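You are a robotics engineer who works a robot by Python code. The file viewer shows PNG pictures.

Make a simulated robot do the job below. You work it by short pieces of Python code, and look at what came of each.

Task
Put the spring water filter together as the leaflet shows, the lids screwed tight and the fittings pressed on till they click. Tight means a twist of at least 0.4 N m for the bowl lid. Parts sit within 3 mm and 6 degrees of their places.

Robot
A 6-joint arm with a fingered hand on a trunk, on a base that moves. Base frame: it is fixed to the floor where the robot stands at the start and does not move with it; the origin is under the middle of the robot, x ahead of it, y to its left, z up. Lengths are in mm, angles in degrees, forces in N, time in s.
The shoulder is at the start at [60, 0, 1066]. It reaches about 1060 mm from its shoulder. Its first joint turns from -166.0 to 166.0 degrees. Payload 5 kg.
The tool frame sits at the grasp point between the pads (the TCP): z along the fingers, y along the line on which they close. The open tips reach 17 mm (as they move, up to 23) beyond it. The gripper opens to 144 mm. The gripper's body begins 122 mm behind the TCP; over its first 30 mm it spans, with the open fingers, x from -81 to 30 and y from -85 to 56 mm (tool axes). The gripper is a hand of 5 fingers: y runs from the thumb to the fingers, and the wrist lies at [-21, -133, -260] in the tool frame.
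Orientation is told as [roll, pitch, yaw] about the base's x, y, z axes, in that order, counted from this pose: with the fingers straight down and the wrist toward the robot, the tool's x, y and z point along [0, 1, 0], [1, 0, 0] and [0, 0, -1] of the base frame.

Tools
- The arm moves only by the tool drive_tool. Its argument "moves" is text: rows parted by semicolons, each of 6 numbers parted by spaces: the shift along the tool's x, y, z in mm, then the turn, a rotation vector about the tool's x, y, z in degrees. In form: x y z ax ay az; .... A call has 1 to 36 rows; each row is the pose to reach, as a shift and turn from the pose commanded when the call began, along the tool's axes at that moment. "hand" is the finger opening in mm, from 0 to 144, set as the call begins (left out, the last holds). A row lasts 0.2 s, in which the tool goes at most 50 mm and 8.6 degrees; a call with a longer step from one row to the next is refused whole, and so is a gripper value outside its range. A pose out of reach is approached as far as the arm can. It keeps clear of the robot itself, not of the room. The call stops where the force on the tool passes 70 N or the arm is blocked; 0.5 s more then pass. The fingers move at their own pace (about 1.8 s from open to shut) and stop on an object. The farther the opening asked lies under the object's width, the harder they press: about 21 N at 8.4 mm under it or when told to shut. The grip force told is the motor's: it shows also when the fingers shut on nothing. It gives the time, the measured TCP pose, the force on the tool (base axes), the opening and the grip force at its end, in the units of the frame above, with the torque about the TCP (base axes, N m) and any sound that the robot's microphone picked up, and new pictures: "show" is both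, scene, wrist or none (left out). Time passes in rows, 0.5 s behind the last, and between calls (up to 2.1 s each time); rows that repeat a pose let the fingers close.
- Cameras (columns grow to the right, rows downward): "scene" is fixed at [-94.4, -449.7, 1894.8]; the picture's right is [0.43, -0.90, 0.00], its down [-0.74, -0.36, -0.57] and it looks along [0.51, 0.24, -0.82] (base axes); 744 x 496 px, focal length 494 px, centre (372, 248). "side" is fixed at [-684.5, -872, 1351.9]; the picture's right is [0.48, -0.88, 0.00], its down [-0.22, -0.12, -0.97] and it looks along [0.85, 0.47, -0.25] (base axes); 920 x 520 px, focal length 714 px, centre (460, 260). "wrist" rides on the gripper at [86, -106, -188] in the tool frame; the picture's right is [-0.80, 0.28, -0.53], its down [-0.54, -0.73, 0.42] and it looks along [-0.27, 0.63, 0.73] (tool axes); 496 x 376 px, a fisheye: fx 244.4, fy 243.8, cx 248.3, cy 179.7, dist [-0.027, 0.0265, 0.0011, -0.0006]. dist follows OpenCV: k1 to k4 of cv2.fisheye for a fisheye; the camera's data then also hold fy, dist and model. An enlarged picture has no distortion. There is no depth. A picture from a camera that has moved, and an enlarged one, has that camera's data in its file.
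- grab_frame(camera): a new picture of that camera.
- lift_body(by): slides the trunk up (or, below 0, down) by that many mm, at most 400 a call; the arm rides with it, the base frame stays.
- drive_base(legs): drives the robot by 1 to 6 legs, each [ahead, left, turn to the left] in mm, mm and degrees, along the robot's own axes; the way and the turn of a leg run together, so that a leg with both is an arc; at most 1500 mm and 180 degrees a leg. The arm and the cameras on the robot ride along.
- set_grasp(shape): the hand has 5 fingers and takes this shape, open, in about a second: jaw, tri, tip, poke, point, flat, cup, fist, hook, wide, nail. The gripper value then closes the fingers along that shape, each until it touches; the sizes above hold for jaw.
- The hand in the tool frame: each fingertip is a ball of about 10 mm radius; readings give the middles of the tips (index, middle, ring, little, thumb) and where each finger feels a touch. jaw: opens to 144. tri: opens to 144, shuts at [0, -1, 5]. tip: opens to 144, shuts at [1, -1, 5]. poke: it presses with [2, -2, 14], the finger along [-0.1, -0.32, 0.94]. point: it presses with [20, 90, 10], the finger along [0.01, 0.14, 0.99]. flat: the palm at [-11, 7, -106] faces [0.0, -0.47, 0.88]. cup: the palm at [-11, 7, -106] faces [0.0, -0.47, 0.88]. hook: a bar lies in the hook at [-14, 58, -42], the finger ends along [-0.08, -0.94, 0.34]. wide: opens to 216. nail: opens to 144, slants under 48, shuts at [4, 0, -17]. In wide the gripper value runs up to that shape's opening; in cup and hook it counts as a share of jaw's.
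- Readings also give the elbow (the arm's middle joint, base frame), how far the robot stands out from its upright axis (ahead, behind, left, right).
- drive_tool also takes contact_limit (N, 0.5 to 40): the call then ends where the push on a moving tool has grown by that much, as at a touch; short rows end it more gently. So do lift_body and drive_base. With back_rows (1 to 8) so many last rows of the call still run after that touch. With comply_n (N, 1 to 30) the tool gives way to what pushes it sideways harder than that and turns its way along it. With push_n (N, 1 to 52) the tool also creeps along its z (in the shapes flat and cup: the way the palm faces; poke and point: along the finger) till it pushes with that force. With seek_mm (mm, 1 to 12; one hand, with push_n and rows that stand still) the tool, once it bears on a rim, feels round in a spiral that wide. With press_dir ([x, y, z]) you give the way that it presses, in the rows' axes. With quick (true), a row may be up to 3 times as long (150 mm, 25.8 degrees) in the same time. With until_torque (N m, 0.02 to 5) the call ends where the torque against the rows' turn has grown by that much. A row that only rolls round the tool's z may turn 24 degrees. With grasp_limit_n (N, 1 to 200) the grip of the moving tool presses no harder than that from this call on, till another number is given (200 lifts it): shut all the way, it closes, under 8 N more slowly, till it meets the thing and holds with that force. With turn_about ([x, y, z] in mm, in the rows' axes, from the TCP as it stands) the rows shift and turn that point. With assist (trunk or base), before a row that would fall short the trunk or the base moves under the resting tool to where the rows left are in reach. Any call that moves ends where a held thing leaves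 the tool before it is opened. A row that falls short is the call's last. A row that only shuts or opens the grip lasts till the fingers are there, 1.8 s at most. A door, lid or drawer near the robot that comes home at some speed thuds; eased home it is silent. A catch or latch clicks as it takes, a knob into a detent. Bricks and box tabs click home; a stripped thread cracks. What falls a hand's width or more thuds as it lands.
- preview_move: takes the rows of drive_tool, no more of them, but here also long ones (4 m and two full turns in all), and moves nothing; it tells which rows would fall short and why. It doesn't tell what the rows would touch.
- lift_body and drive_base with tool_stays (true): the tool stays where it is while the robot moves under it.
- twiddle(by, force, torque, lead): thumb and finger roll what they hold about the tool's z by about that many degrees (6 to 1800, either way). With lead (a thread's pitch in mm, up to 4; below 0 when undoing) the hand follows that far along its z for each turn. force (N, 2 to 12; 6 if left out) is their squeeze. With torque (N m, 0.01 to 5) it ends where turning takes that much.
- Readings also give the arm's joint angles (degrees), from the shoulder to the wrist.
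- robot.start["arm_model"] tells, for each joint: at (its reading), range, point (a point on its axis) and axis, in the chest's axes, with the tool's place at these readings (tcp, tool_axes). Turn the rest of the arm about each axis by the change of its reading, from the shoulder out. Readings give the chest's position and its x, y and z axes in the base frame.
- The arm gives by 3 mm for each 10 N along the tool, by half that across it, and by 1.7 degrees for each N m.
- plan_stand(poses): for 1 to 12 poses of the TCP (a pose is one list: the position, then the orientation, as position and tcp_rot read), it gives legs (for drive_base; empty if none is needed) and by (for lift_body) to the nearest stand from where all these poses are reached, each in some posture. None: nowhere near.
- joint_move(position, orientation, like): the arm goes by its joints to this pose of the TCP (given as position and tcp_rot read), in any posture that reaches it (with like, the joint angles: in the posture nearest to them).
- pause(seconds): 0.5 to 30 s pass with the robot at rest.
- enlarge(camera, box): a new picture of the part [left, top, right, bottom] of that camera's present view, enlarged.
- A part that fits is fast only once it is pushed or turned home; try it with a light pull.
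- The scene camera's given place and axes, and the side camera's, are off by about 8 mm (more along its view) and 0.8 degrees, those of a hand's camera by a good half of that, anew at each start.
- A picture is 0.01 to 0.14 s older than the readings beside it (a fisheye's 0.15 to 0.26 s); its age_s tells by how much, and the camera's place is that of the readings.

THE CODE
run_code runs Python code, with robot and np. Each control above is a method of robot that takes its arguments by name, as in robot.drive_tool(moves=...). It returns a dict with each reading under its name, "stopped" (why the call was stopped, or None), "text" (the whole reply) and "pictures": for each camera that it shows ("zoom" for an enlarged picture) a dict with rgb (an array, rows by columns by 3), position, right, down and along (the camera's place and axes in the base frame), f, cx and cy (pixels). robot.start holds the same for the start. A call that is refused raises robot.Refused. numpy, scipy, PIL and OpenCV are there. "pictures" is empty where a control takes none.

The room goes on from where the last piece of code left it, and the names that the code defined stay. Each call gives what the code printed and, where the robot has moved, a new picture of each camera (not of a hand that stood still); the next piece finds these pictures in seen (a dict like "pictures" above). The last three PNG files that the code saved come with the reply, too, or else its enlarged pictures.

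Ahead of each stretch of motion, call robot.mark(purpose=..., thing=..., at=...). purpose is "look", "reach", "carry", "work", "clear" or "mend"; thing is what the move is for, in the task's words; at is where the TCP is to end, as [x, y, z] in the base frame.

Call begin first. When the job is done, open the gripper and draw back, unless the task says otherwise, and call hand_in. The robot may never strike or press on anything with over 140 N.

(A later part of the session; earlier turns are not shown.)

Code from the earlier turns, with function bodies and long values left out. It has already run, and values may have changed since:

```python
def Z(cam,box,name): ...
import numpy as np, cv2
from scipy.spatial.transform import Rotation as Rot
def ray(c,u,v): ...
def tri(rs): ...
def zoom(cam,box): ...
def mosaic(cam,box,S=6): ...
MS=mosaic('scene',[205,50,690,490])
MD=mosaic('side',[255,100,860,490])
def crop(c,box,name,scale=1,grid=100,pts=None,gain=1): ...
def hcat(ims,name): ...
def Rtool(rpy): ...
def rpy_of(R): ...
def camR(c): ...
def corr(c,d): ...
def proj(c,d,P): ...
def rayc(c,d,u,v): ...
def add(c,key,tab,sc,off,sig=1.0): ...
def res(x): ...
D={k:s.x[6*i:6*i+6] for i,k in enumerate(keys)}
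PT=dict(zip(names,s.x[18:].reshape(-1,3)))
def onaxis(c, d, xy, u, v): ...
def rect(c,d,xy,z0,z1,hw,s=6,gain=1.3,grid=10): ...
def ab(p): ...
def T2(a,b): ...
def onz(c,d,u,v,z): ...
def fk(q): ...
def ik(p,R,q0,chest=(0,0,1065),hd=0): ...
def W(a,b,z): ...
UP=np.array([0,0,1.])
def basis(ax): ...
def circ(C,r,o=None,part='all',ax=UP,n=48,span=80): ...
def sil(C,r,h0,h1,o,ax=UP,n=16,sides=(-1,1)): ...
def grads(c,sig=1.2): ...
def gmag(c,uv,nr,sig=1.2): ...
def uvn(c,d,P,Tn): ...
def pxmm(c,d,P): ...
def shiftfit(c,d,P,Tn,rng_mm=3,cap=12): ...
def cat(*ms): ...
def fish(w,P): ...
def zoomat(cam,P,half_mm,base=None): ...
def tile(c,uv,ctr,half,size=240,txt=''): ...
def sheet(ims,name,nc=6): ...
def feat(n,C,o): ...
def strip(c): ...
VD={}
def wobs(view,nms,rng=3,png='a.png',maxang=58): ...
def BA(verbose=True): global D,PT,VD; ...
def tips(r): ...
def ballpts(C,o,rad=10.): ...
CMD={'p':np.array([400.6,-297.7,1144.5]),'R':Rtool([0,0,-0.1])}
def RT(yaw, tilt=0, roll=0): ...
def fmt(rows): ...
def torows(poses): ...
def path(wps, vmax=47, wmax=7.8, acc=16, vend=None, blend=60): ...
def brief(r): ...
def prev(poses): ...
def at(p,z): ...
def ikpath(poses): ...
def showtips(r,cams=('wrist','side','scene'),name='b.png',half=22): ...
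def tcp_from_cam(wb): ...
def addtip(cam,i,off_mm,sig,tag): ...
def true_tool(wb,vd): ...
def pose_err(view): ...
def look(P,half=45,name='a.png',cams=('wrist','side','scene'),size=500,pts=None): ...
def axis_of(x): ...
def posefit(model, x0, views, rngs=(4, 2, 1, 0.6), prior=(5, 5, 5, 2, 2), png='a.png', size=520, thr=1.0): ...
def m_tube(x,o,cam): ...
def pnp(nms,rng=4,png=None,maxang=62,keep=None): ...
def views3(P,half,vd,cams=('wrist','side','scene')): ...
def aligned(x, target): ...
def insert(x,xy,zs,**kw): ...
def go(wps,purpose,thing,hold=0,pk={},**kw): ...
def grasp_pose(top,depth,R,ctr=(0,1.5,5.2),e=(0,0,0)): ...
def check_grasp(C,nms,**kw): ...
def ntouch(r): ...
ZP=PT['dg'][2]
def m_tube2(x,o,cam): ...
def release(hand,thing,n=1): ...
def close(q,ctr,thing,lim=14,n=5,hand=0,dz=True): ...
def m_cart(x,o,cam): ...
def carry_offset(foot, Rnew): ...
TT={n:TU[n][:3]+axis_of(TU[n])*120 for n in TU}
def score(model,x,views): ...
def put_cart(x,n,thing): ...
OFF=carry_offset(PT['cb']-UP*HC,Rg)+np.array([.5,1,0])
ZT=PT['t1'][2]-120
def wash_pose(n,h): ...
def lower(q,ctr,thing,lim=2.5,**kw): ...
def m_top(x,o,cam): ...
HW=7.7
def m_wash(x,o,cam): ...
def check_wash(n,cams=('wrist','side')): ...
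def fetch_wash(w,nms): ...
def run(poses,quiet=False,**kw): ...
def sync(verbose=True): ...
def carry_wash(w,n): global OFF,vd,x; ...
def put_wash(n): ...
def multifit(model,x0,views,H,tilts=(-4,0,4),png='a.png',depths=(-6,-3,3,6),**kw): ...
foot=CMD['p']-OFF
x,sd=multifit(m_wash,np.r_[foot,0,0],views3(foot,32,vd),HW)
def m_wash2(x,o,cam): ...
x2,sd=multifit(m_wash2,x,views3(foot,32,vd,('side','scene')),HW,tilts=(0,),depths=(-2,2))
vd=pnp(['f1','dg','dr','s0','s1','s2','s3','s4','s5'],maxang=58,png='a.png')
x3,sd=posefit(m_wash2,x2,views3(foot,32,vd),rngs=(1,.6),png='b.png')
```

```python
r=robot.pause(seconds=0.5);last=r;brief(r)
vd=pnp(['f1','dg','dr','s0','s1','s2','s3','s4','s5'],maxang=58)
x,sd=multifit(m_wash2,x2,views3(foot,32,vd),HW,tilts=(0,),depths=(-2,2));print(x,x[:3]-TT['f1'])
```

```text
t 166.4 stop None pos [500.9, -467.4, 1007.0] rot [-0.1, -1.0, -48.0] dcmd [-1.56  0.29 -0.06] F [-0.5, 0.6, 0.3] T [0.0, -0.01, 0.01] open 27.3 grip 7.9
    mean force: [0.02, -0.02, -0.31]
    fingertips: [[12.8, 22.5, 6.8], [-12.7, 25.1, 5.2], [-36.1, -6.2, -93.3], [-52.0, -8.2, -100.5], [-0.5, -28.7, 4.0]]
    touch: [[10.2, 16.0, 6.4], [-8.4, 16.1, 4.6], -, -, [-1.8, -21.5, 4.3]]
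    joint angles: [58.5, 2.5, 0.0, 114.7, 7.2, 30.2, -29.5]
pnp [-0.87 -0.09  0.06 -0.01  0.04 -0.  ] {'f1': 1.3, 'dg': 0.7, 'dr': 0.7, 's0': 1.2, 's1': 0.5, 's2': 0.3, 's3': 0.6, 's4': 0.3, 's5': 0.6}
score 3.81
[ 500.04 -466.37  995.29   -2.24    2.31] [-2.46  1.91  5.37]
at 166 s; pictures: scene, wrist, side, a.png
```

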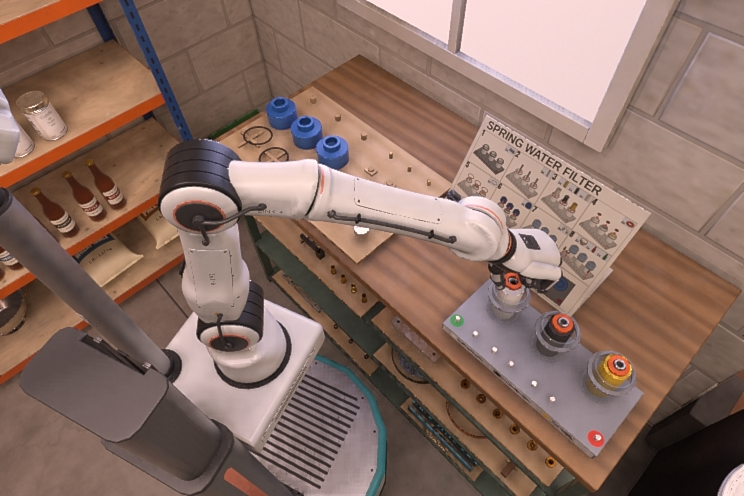

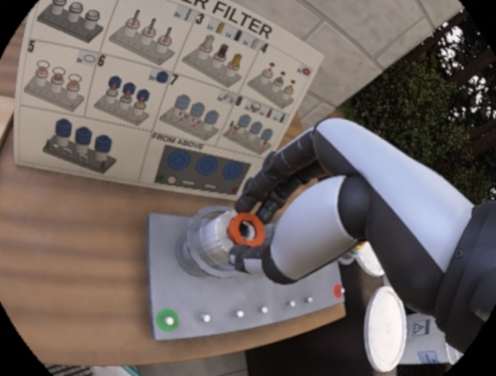

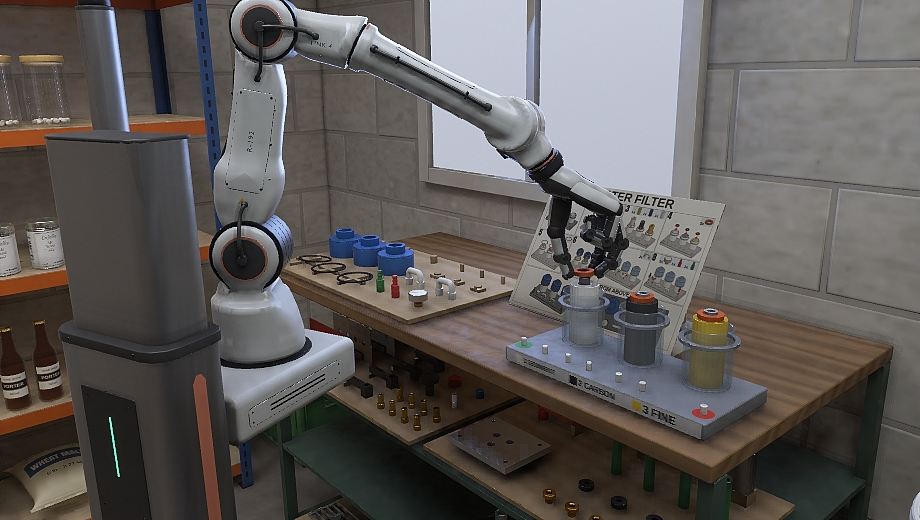

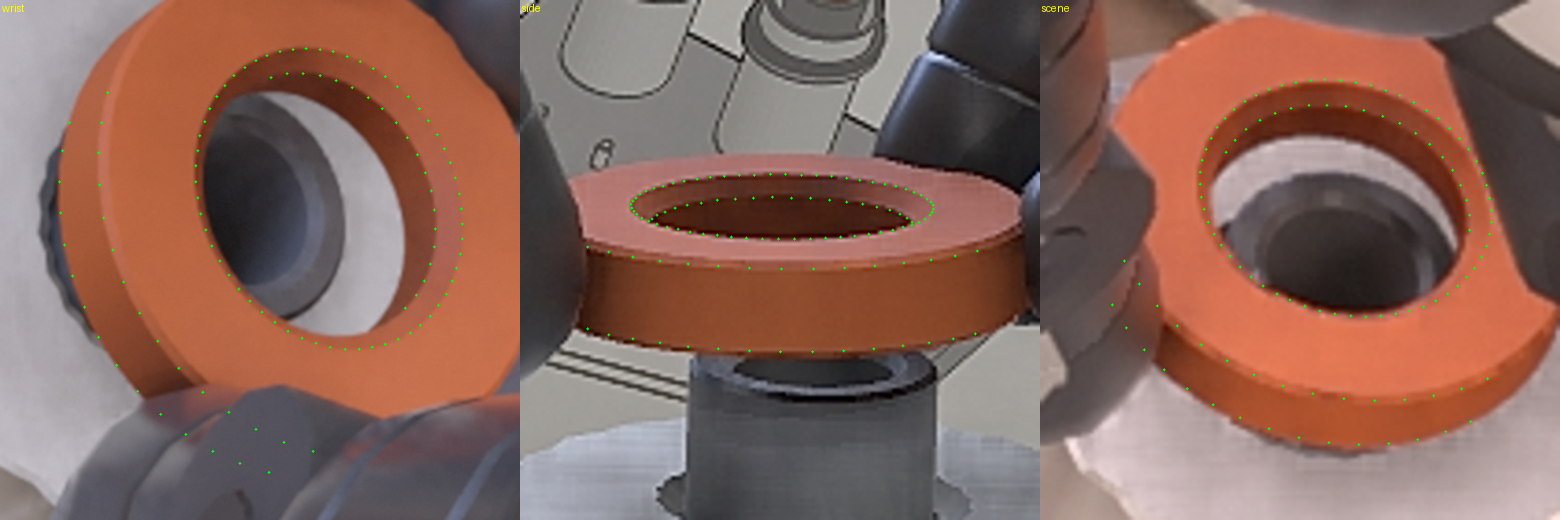

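```python
def go(wps,purpose,thing,settle=1,pk={},**kw):
    ps=path(wps,**pk);ps=ps+[ps[-1]]*settle
    assert len(ps)<=36,len(ps)
    r=robot.preview_move(moves=fmt(torows(ps)))
    if 'every row is in reach' not in r['text']: print(r['text']);raise Exception('reach')
    robot.mark(purpose=purpose,thing=thing,at=[round(float(v),1) for v in ps[-1][0]])
    return run(ps,**kw)
r=put_wash('f1')
look(TT['f1']-UP*8,40);
```

```text
t 167.8 stop None pos [504.8, -470.7, 995.6] rot [3.2, -0.8, -48.0] dcmd [ 0.35 -0.64  0.38] F [0.1, -0.3, -0.2] T [0.02, 0.01, 0.0] open 27.7 grip 8.6
    fingertips: [[13.4, 22.9, 5.2], [-12.3, 25.2, 6.6], [-36.1, -6.2, -93.3], [-52.0, -8.2, -100.5], [-0.5, -28.7, 4.0]]
    touch: [[11.4, 15.9, 5.9], [-8.8, 18.1, 4.9], -, -, [-1.9, -20.4, 5.3]]
    joint angles: [60.1, 4.5, 0.0, 114.2, 15.2, 30.4, -36.3]
    joints allow a turn about the tool's z of: [0.0, -110.0]
foot z now ~ 984.0901383088483 target 983.424727148571
at 168 s; pictures: scene, wrist, side, a.png
```

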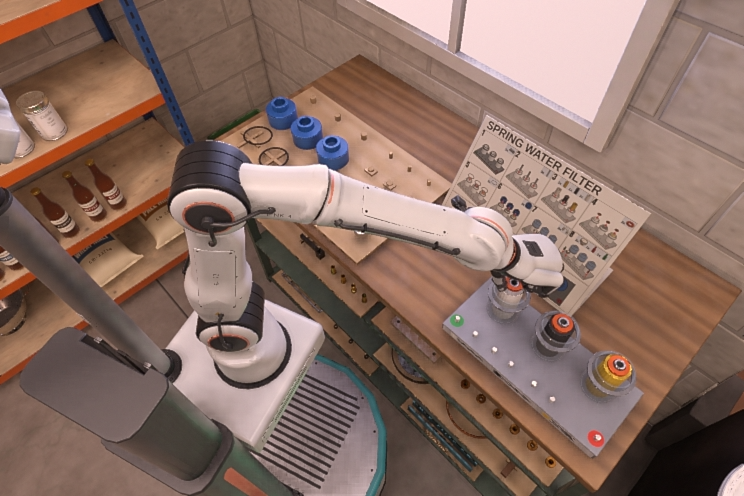

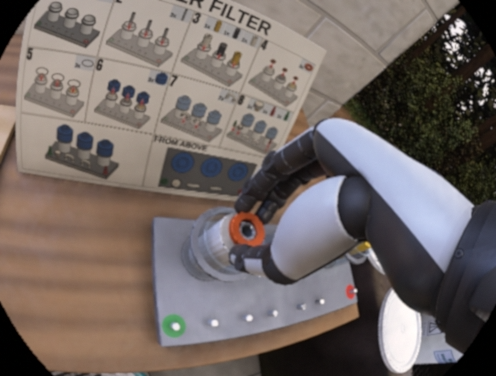

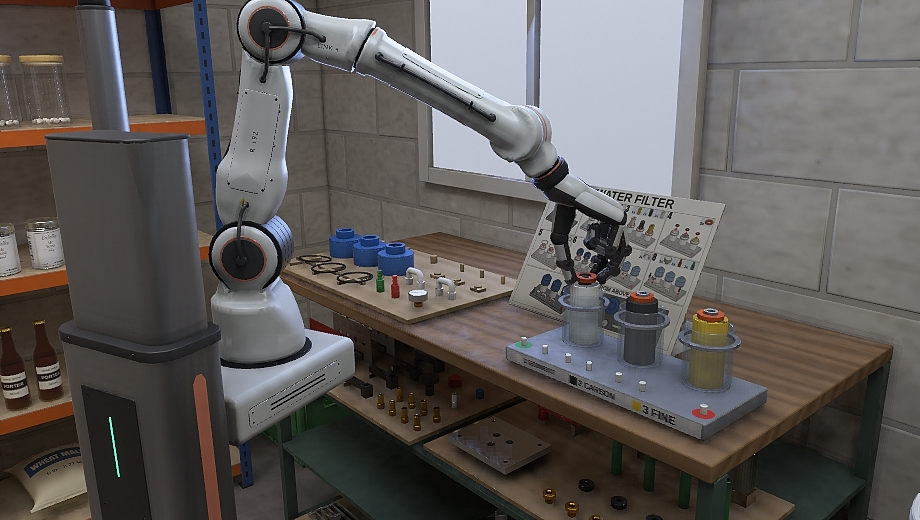

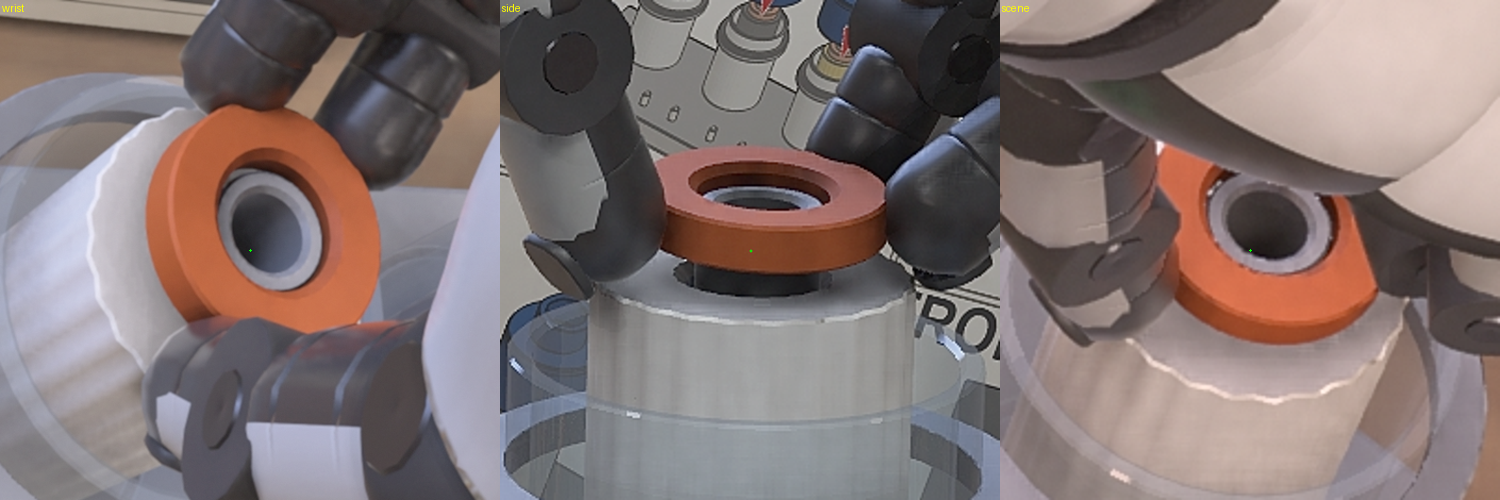

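```python
release(55,'red washer')
xx=check_wash('f1',('wrist','side','scene'))
HO=3.8
def m_ring(x,o,cam):
    C=x[:3];ax=axis_of(x)
    return cat(circ(C+ax*(HO-.3),43.8,o,'far',ax,n=80),circ(C+ax*.3,43.8,o,'near',ax,n=80),circ(C+ax*(HO-.3),39,o,'near',ax,n=80),circ(C+ax*.3,39,o,'far',ax,n=80))
o1=tri([rayc(MS,D['scene'],254/.8,370/.8+50),rayc(MD,D['side'],253/.9+80,361/.9+550)])[0];print(o1,ab(o1))
MS['cam']='scene';MD['cam']='side'
OR={}
OR['o1'],sd=multifit(m_ring,np.r_[o1-UP*2,0,0],[(MS,D['scene']),(MD,D['side'])],HO,tilts=(-7,0,7),png='c.png');print(OR['o1'],ab(OR['o1'][:3]),'tilt az',np.degrees(np.arctan2(*axis_of(OR['o1'])[[1,0]])))
for n in['o2','o3']:
    OR[n],sd=posefit(m_ring,np.r_[PT[n]-UP*HO,0,0],[(MS,D['scene']),(MD,D['side'])],png='a.png');print(OR[n],OR[n][2]-ZT)
```

```text
released t 169.5 open 55.3 touch None F [0.0, -0.6, 0.1]
pnp [ 0.32 -0.65  0.16  0.05  0.02 -0.01] {'dg': 0.7, 'dr': 0.7, 's0': 1.1, 's1': 0.9, 's2': 0.3, 's3': 0.3, 's4': 0.9, 's5': 0.8}
washer vs seat [ 0.98 -0.24  0.31] [-0.22 -0.19]
[762.96 379.46 863.74] [580.52 623.78 863.74]
score 4.99
[763.02 379.48 861.26   2.67   6.4 ] [580.57 623.82 861.26] tilt az -22.67475358948097
[699.84 282.24 863.75   0.14  -0.34] 7.470492030003356
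[659.29 167.77 863.75   0.16  -0.31] 7.463542748696682
at 170 s; pictures: scene, wrist, side, b.png, c.png, a.png
```

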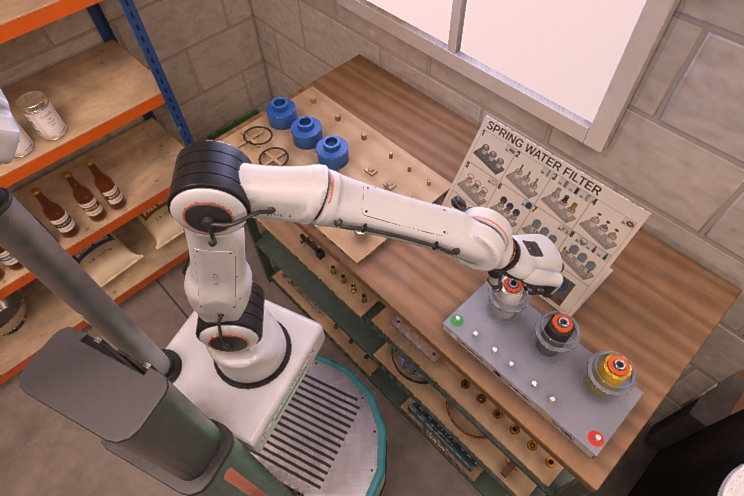

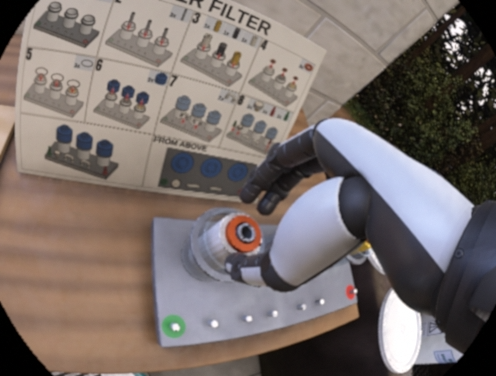

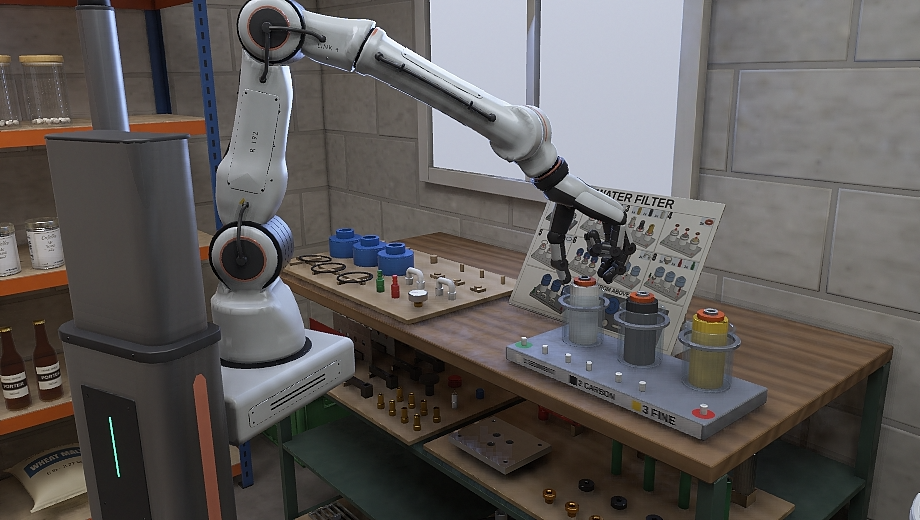

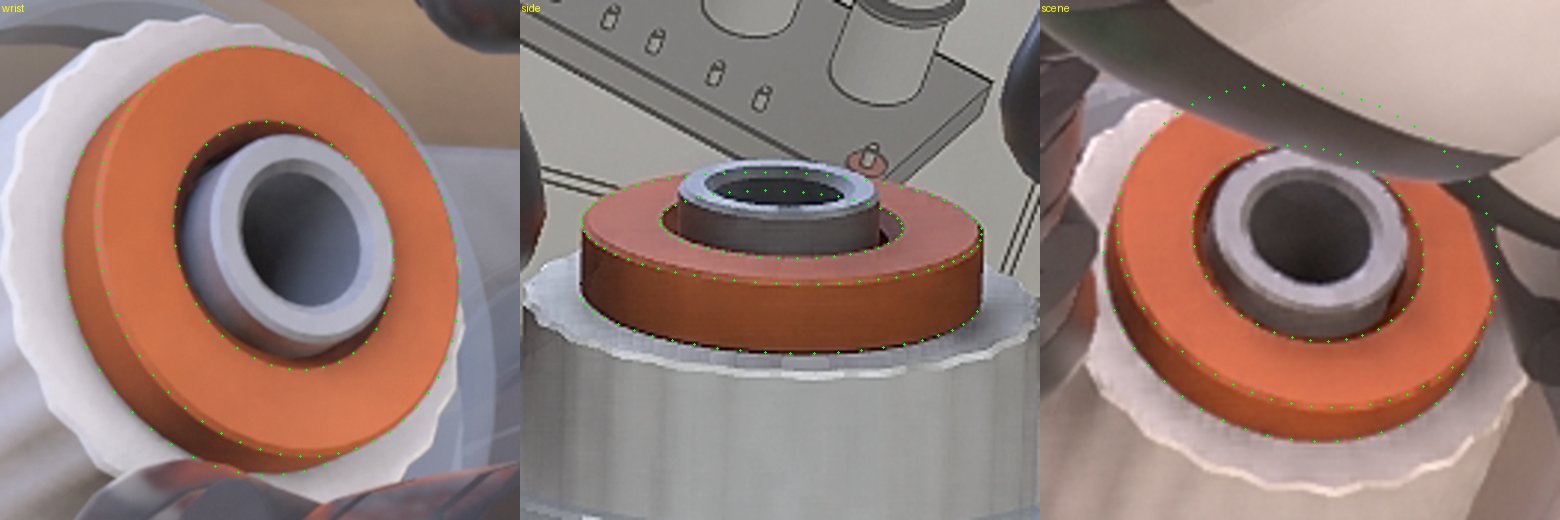

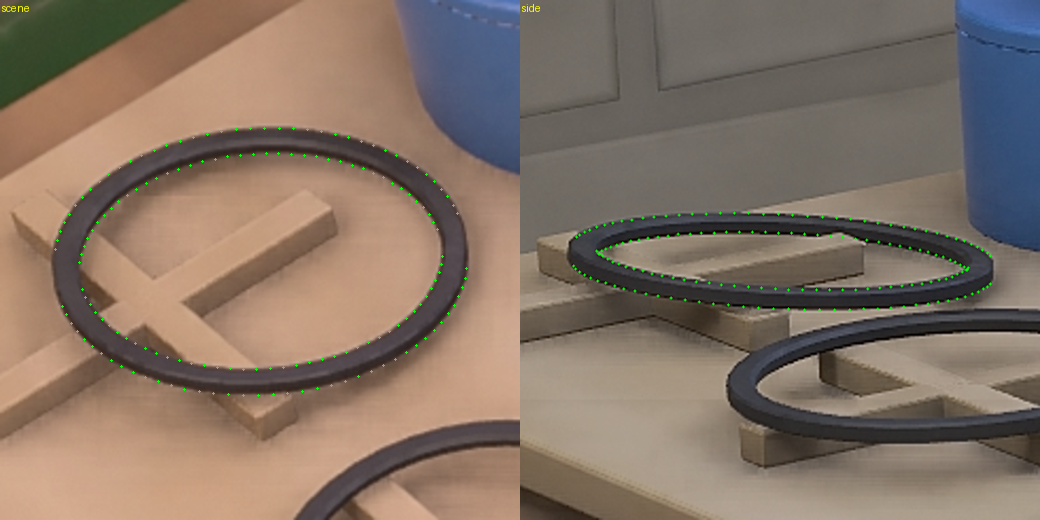

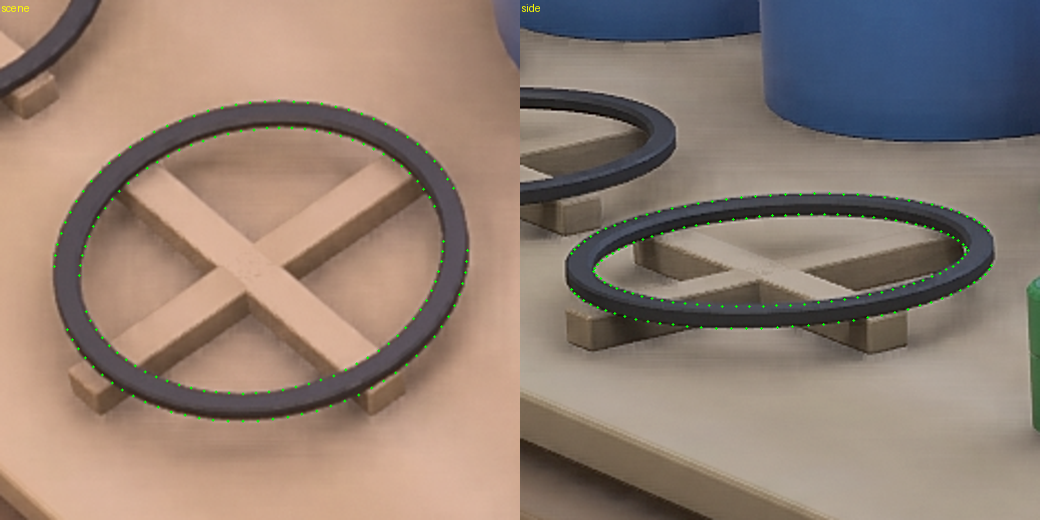

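```python
Ro=RT(-57,0.5);ET=np.array([-.8,.8,.5])
def ring_pose(n,h,R): return at(OR[n],ZT+h)-R@np.array([.3,.3,0])-ET
tg=ring_pose('o3',24,Ro)
wps=[(CMD['p']+UP*50,None,40),(W(590,100,1030),Ro,120),(tg+UP*100,Ro,60),(tg,Ro)]
ikpath(path(wps))
r=go(wps,'reach','O-ring',hand=102,pk=dict(vend=5))
q,vd=check_grasp(at(OR['o3'],ZT+11),['o2','o3','l1','l2','l3','re','gr','ga'],png='b.png')
look(PT['o3'],80);
```

```text
q min [-34.32 -18.35 109.92 -64.42  31.83 -35.65   0.  ] max [ 60.22  19.97 131.18  13.92  77.9  100.81   0.  ] step [ 8.56  5.46  4.88 10.7   5.75 14.54  0.  ]
t 174.8 stop None pos [658.3, 166.5, 878.3] rot [-0.2, -0.7, -56.9] dcmd [-1.38 -0.55 -1.48] F [-0.1, -0.9, 0.4] T [0.02, -0.06, 0.02] open 101.2 grip 0.1
    fingertips: [[13.5, 60.3, 5.7], [-13.0, 61.0, 6.1], [-34.6, -10.0, -78.5], [-51.7, -12.8, -87.6], [0.0, -61.9, 4.4]]
    joint angles: [-34.3, 19.8, 0.0, 112.5, -64.6, 68.8, 100.9]
    joints allow a turn about the tool's z of: [140.0, -60.0]
pnp [ 0.92  0.58 -0.03 -0.   -0.   -0.01] {'o2': 0.8, 'o3': 0.3, 'l2': 1.7, 'l3': 1.0, 're': 3.4, 'gr': 3.4, 'ga': 3.2}
true-cmd [-2.09 -0.48 -0.38] part in tool [ 2.15 -0.2  12.1 ]
at 175 s; pictures: scene, wrist, side, b.png, a.png
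```

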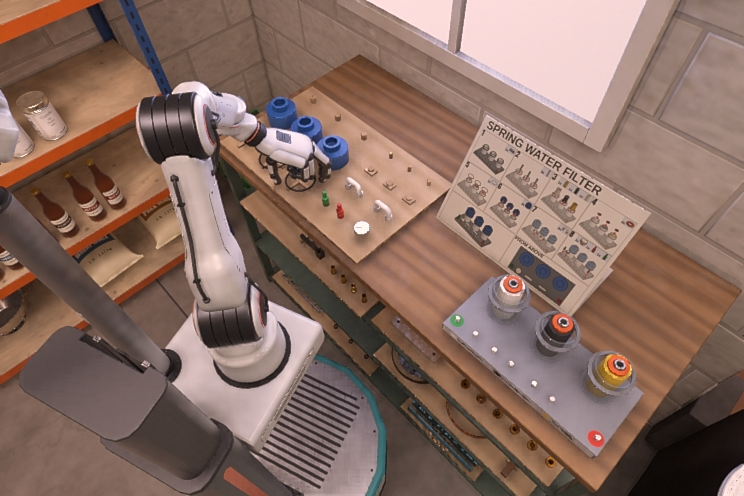

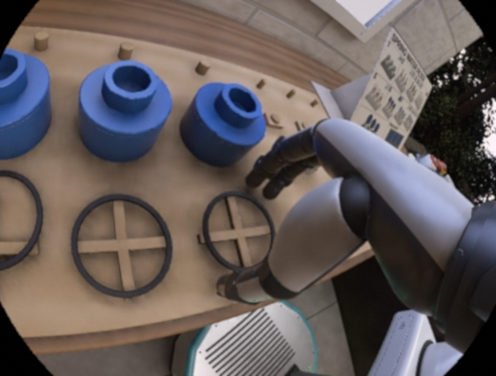

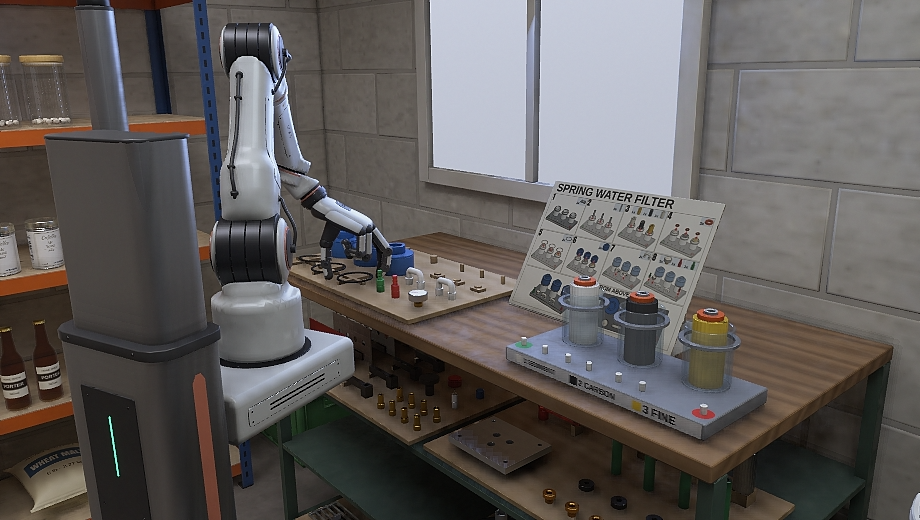

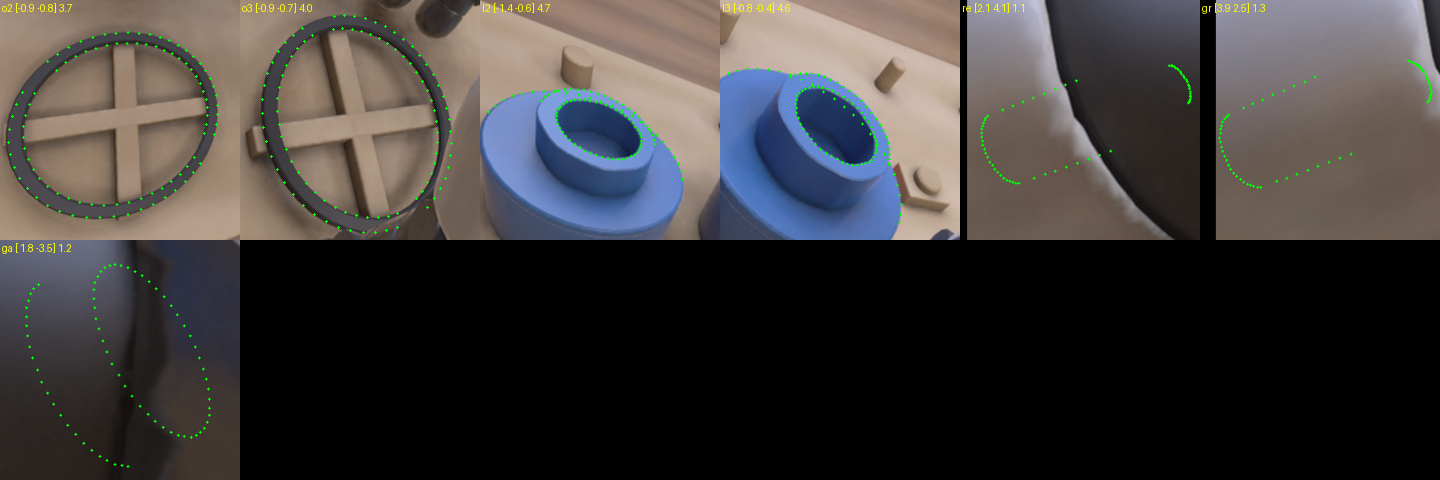

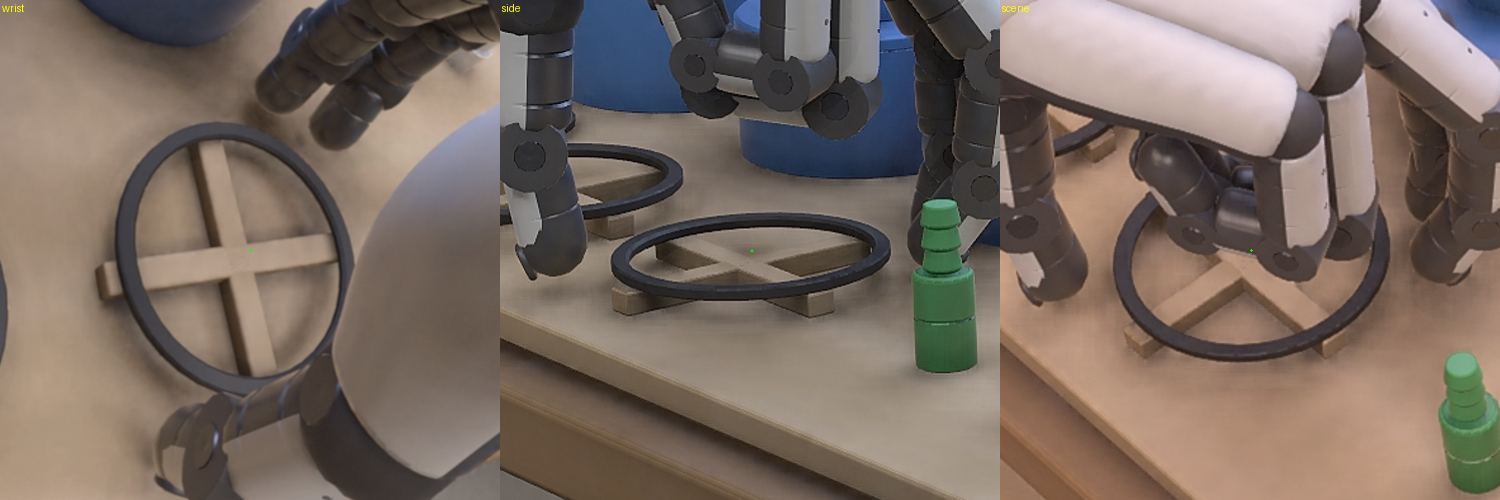

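```python
def wobs(view,nms,rng=3,png='a.png',maxang=58):
    base=robot.grab_frame(camera='wrist')['pictures']['wrist'];ims=[];out=[]
    for n in nms:
        if fish(base,PT[n])[1][0]>maxang: continue
        z=zoomat('wrist',PT[n],60 if n[0] in 'flo' else 35,base)
        if z is None: continue
        d=D['wrist']+VD.get(view,np.zeros(6));o,_=corr(z,d);P,Tn=feat(n,PT[n],o);sft,sc,uv=shiftfit(z,d,P,Tn,rng)
        k=pxmm(z,d,PT[n])
        if sc>2.2: out.append(dict(c=strip(z),k='wrist',n=n,uv=proj(z,d,PT[n])[0]+sft,sig=max(0.6,0.2*k),view=view))
        ims.append(tile(z,uv,uv.mean(0),np.abs(uv-uv.mean(0)).max()+12,txt=f'{n} {(sft/k).round(1)} {sc:.1f}'))
    if png: sheet(ims,png)
    return out
q,vd=check_grasp(at(OR['o3'],ZT+11),['o2','o3','l1','l2','l3'])
def touch_down(q,ctr,thing,lim=2.0,step=1.6):
    d=CMD['R']@(np.array(q)-np.array(ctr));p0=CMD['p'].copy();h=-d[2]
    zs=[h*.3,h*.55]+list(np.arange(h*.55+step,h,step))+[h]
    robot.mark(purpose='reach',thing=thing,at=(p0+d).tolist())
    return run([(p0+np.r_[d[:2]*min(1,(i+1)/2),-z],CMD['R']) for i,z in enumerate(zs)],contact_limit=lim)
r=touch_down(q,(.3,.3,4.3),'O-ring')
r=run([(CMD['p'],CMD['R'])]*2,hand=0,grasp_limit_n=5)
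showtips(r,('side','scene'),'b.png',18)
look(PT['o3'],70);
```

```text
pnp [ 0.83  0.55 -0.09 -0.01  0.02 -0.01] {'o2': 0.6, 'o3': 0.2, 'l2': 1.7, 'l3': 0.6}
true-cmd [-2.12 -0.44 -0.33] part in tool [ 2.15 -0.15 12.16]
t 176.4 stop stopped in row 5: the force on the tool changed by as much as was asked; the commanded pose now lies on the row's line, as far along as the tool got pos [662.4, 168.3, 873.1] rot [-0.2, -0.6, -56.9] dcmd [0. 0. 0.] F [-0.9, 0.8, -0.8] T [0.03, 0.02, -0.02] open 101.2 grip 0.1
    fingertips: [[13.5, 60.3, 5.7], [-13.0, 61.0, 6.1], [-34.6, -10.0, -78.5], [-51.7, -12.8, -87.6], [0.0, -61.9, 4.4]]
    joint angles: [-34.3, 20.7, 0.0, 112.1, -64.6, 68.3, 101.4]
    joints allow a turn about the tool's z of: [140.0, -60.0]
    stopped in row 5: the force on the tool changed by as much as was asked; the commanded pose now lies on the row's line, as far along as the tool got
sync dp [-1.66  0.17  0.86] dR [ 0.21 -0.1  -0.11]
t 177.9 stop None pos [662.3, 168.5, 873.4] rot [-0.2, -0.6, -57.0] dcmd [ 1.56  0.03 -0.56] F [0.7, 0.5, 0.7] T [0.05, 0.03, 0.0] open 82.5 grip 5.0
    mean force: [-0.1, -0.04, 1.01]
    fingertips: [[11.7, 50.9, 6.9], [-11.5, 51.4, 5.7], [-34.7, -9.7, -83.2], [-51.3, -11.2, -91.2], [0.0, -53.1, 3.8]]
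    touch: [[10.0, 43.1, 5.0], [-9.0, 42.1, 4.6], -, -, [0.9, -47.1, 7.1]]
    joint angles: [-34.2, 20.6, 0.0, 112.1, -64.5, 68.2, 101.3]
    joints allow a turn about the tool's z of: [140.0, -60.0]
at 178 s; pictures: scene, wrist, side, b.png, a.png
```

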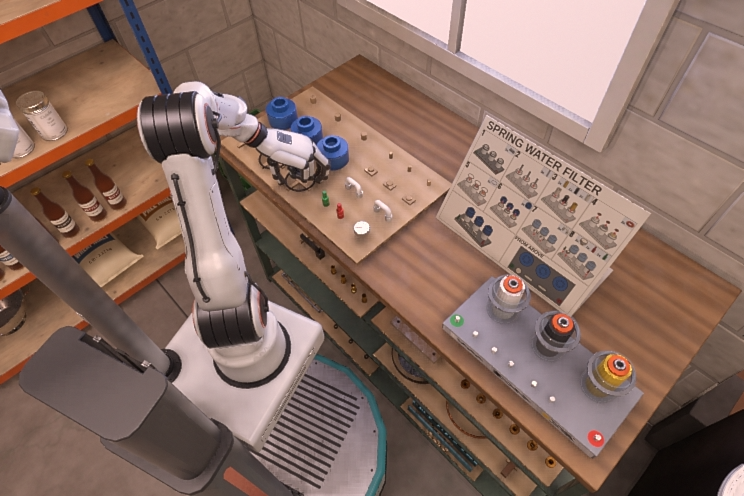

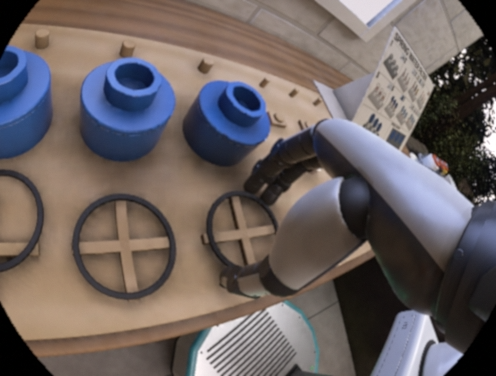

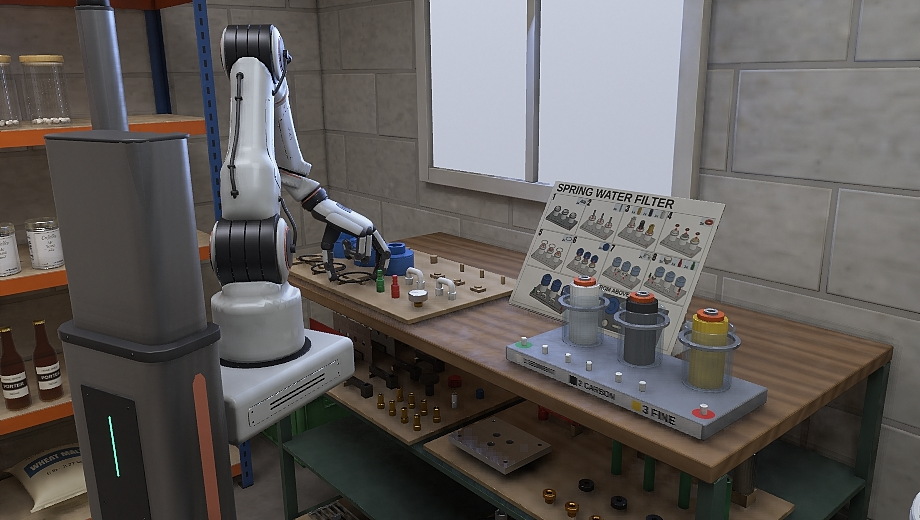

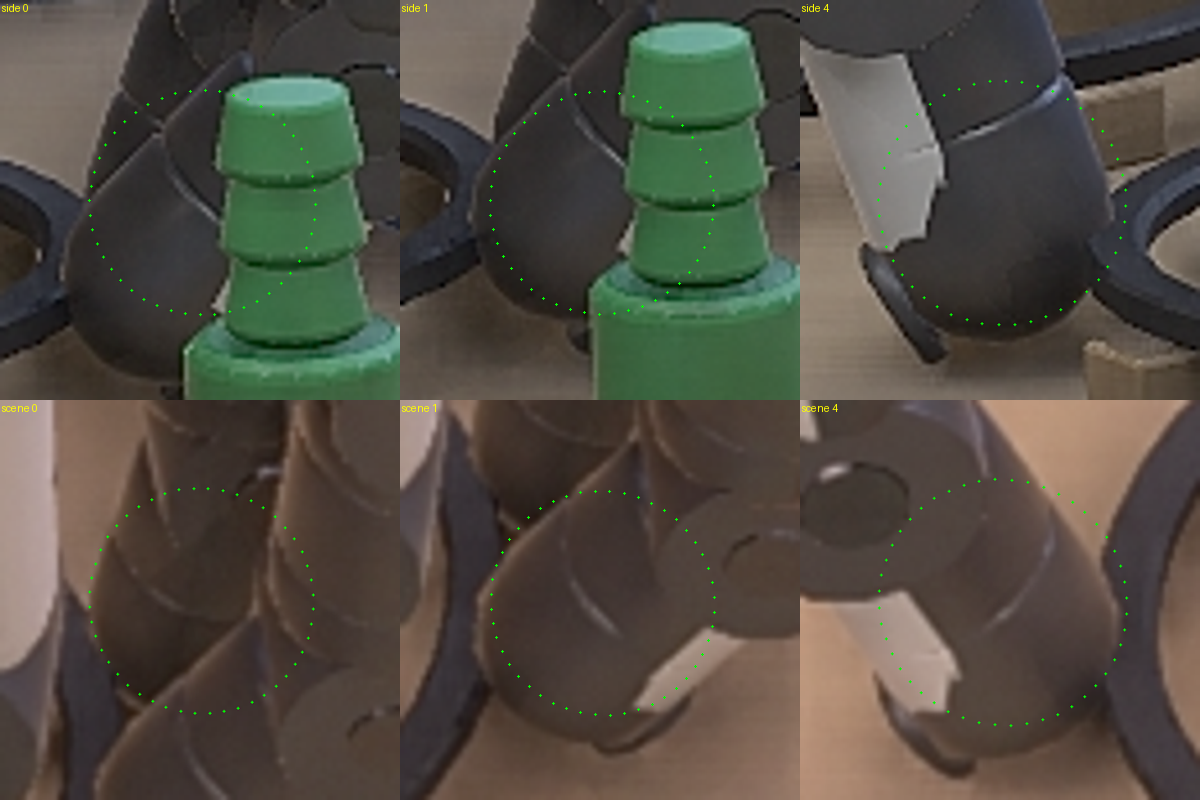

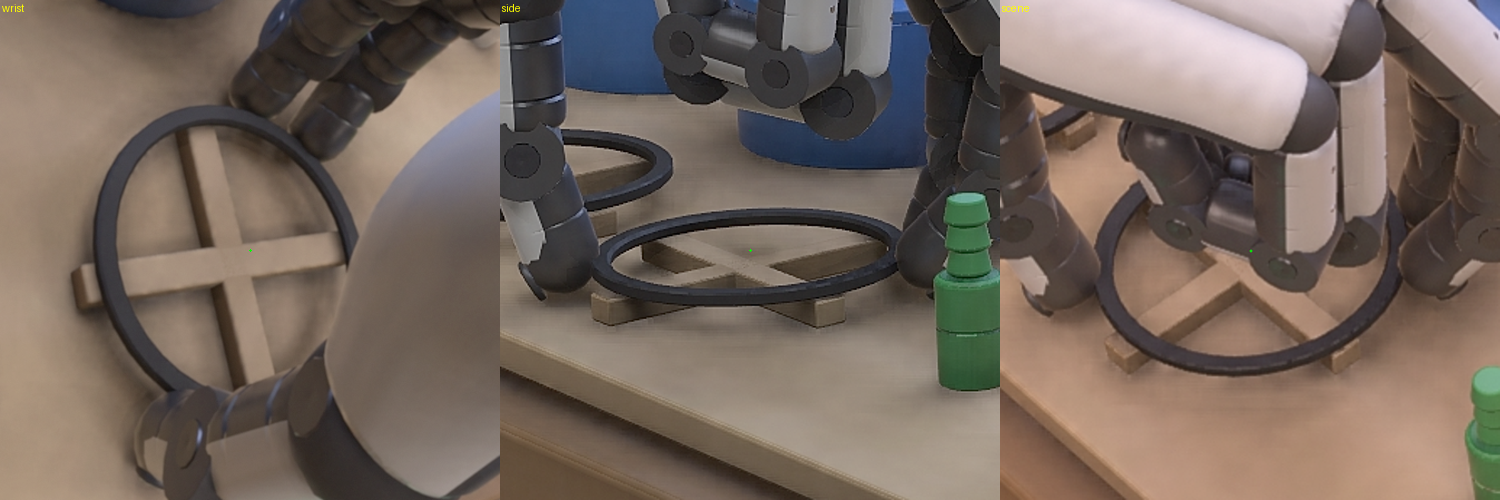

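```python
p0=CMD['p'].copy()
robot.mark(purpose='carry',thing='O-ring',at=(p0+UP*22).tolist())
r=run([(p0+UP*h,CMD['R']) for h in(3,9,16,21,22)])
vd=pnp(['o2','l1','l2','l3'])
foot=OR['o3'][:3]+UP*22
x,sd=multifit(m_ring,np.r_[foot,0,0],views3(foot,62,vd),HO,tilts=(0,),depths=(-3,3));print(x,x[:3]-foot)
```

```text
t 179.2 stop None pos [660.9, 166.8, 894.8] rot [-0.2, -0.7, -57.0] dcmd [ 0.16 -1.67 -1.16] F [-0.1, -0.3, -0.1] T [-0.04, 0.04, 0.03] open 82.4 grip 4.9
    fingertips: [[11.7, 50.9, 6.9], [-11.5, 51.4, 5.7], [-35.2, -6.7, -91.1], [-52.5, -8.8, -97.8], [0.0, -53.1, 3.8]]
    touch: [[9.9, 43.5, 6.2], [-8.9, 43.7, 4.5], -, -, [-0.5, -43.6, 4.6]]
    joint angles: [-34.2, 18.4, 0.0, 111.7, -64.3, 70.7, 98.3]
    joints allow a turn about the tool's z of: [140.0, -60.0]
pnp [ 0.92  1.27  0.58 -0.06  0.03 -0.05] {'o2': 0.7, 'l2': 1.3, 'l3': 0.8}
score 3.98
[658.33 166.61 886.35  -1.06   1.13] [-0.96 -1.16  0.6 ]
at 179 s; pictures: scene, wrist, side, a.png
```

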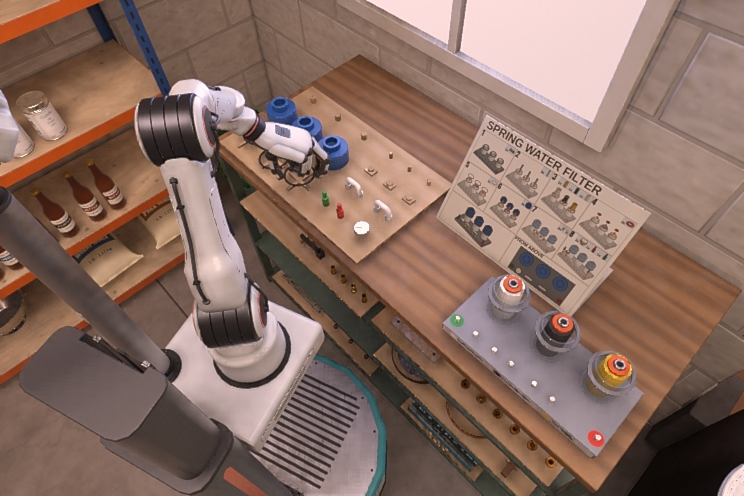

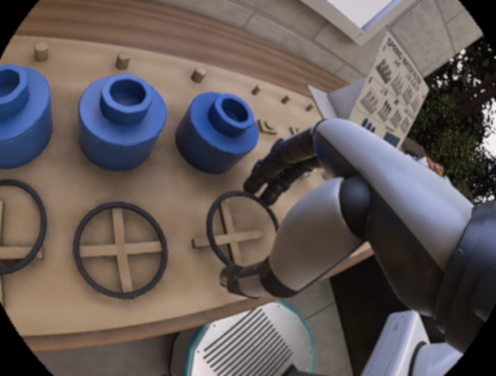

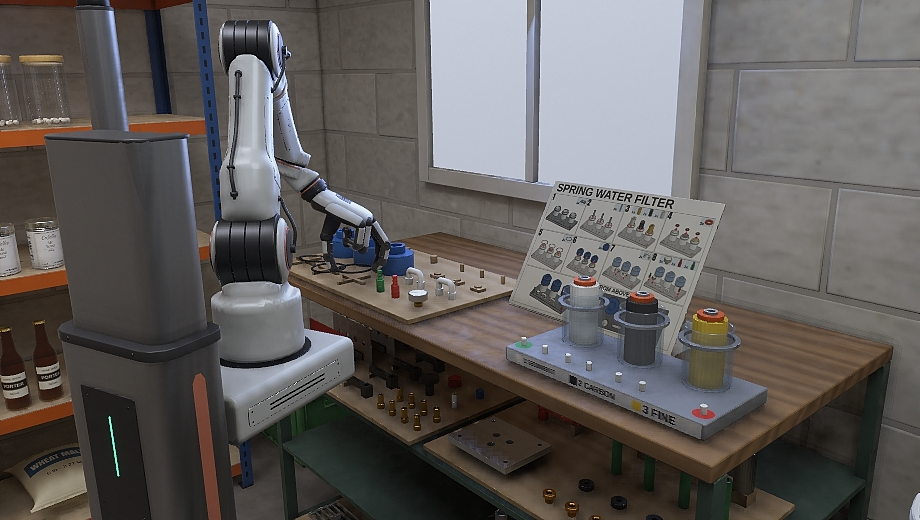

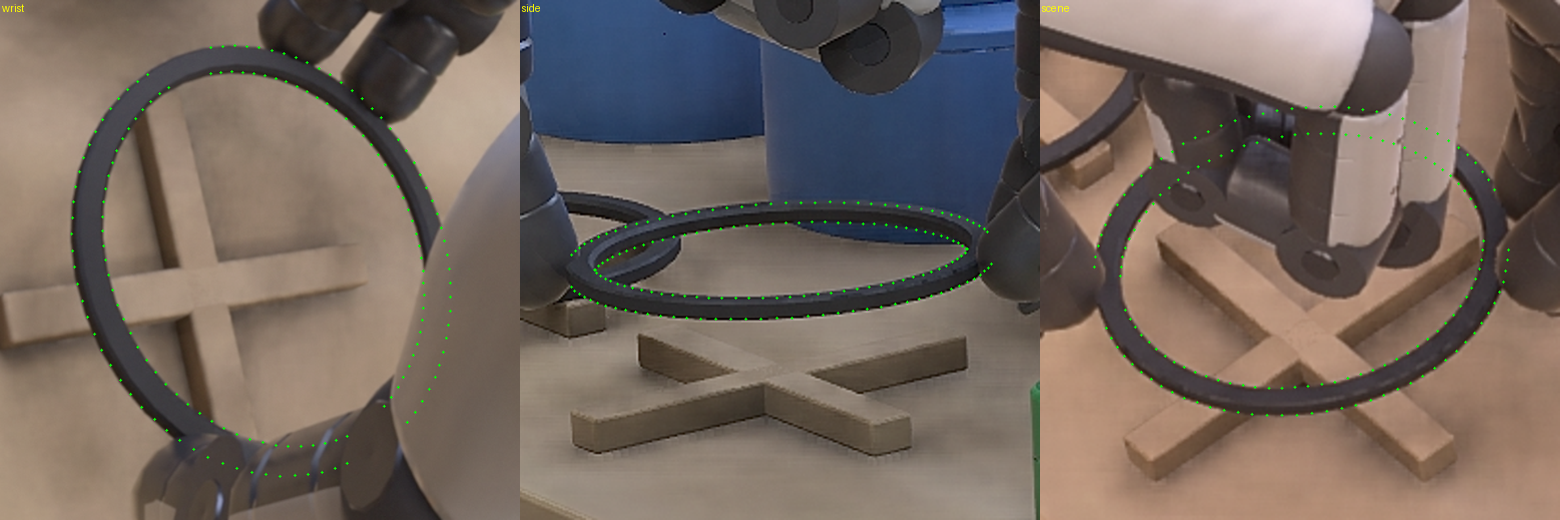

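```python
ZR=ZP+95;ZF=PT['f1'][2]
NB={'f3':['f1','f2','dr','s2','s3','s4','s5','s6'],'f2':['f1','dg','dr','s0','s1','s2','s3','s4','s5'],'f1':['f1','dg','dr','s0','s1','s2','s3','s4','s5']}
def carry_ring(x0,n,Rn):
    global x,vd,OFF
    Rc=Rot.from_rotvec(np.radians([x0[3],x0[4],0])).inv().as_matrix()
    Rnew=Rot.from_euler('z',rpy_of(Rn)[2]-rpy_of(CMD['R'])[2],degrees=True).as_matrix()@Rc@CMD['R']
    p0=CMD['p'].copy();OFF=carry_offset(x0[:3],Rnew)+np.array([-1.5,0,0])
    tg=at(PT[n],ZR+9)+OFF
    r=go([(at(p0,985),None,55),(W(600,0,1045),Rnew,120),(at(tg,1045),Rnew,34),(tg,Rnew)],'carry','O-ring',pk=dict(vend=5))
    assert ntouch(r)>=2
    vd=pnp(NB[n],maxang=58);foot=CMD['p']-OFF
    x,sd=multifit(m_ring,np.r_[foot,0,0],views3(foot,62,vd,('wrist','side')),HO,tilts=(-4,0,4),depths=(-3,3))
    print(x,sd,'ring - rim',x[:3]-at(PT[n],ZR))
carry_ring(x,'f3',Ro)
```

```text
t 185.3 stop None pos [416.5, -698.8, 983.9] rot [1.6, -0.3, -56.8] dcmd [1.02 1.39 0.32] F [0.0, 0.7, -0.7] T [-0.03, 0.01, -0.01] open 82.1 grip 5.1
    fingertips: [[11.7, 50.9, 6.9], [-11.5, 51.4, 5.7], [-35.2, -6.7, -91.1], [-52.5, -8.8, -97.8], [0.0, -53.1, 3.8]]
    touch: [[11.5, 42.7, 6.3], [-8.9, 42.7, 4.8], -, -, [0.1, -44.0, 4.0]]
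    joint angles: [75.4, 31.1, 0.0, 79.1, 10.2, 41.9, -42.2]
    joints allow a turn about the tool's z of: [110.0, -60.0]
pnp [ 0.13 -0.21  1.41  0.04  0.14  0.06] {'f2': 1.9, 'dr': 0.6, 's3': 1.0, 's4': 0.8, 's5': 0.6, 's6': 0.2}
score 3.62
[ 417.22 -698.97  975.49    0.13   -0.17] [0.05 0.03 0.03 0.05 0.05] ring - rim [ 2.46  2.9  10.6 ]
at 185 s; pictures: scene, wrist, side, a.png
```

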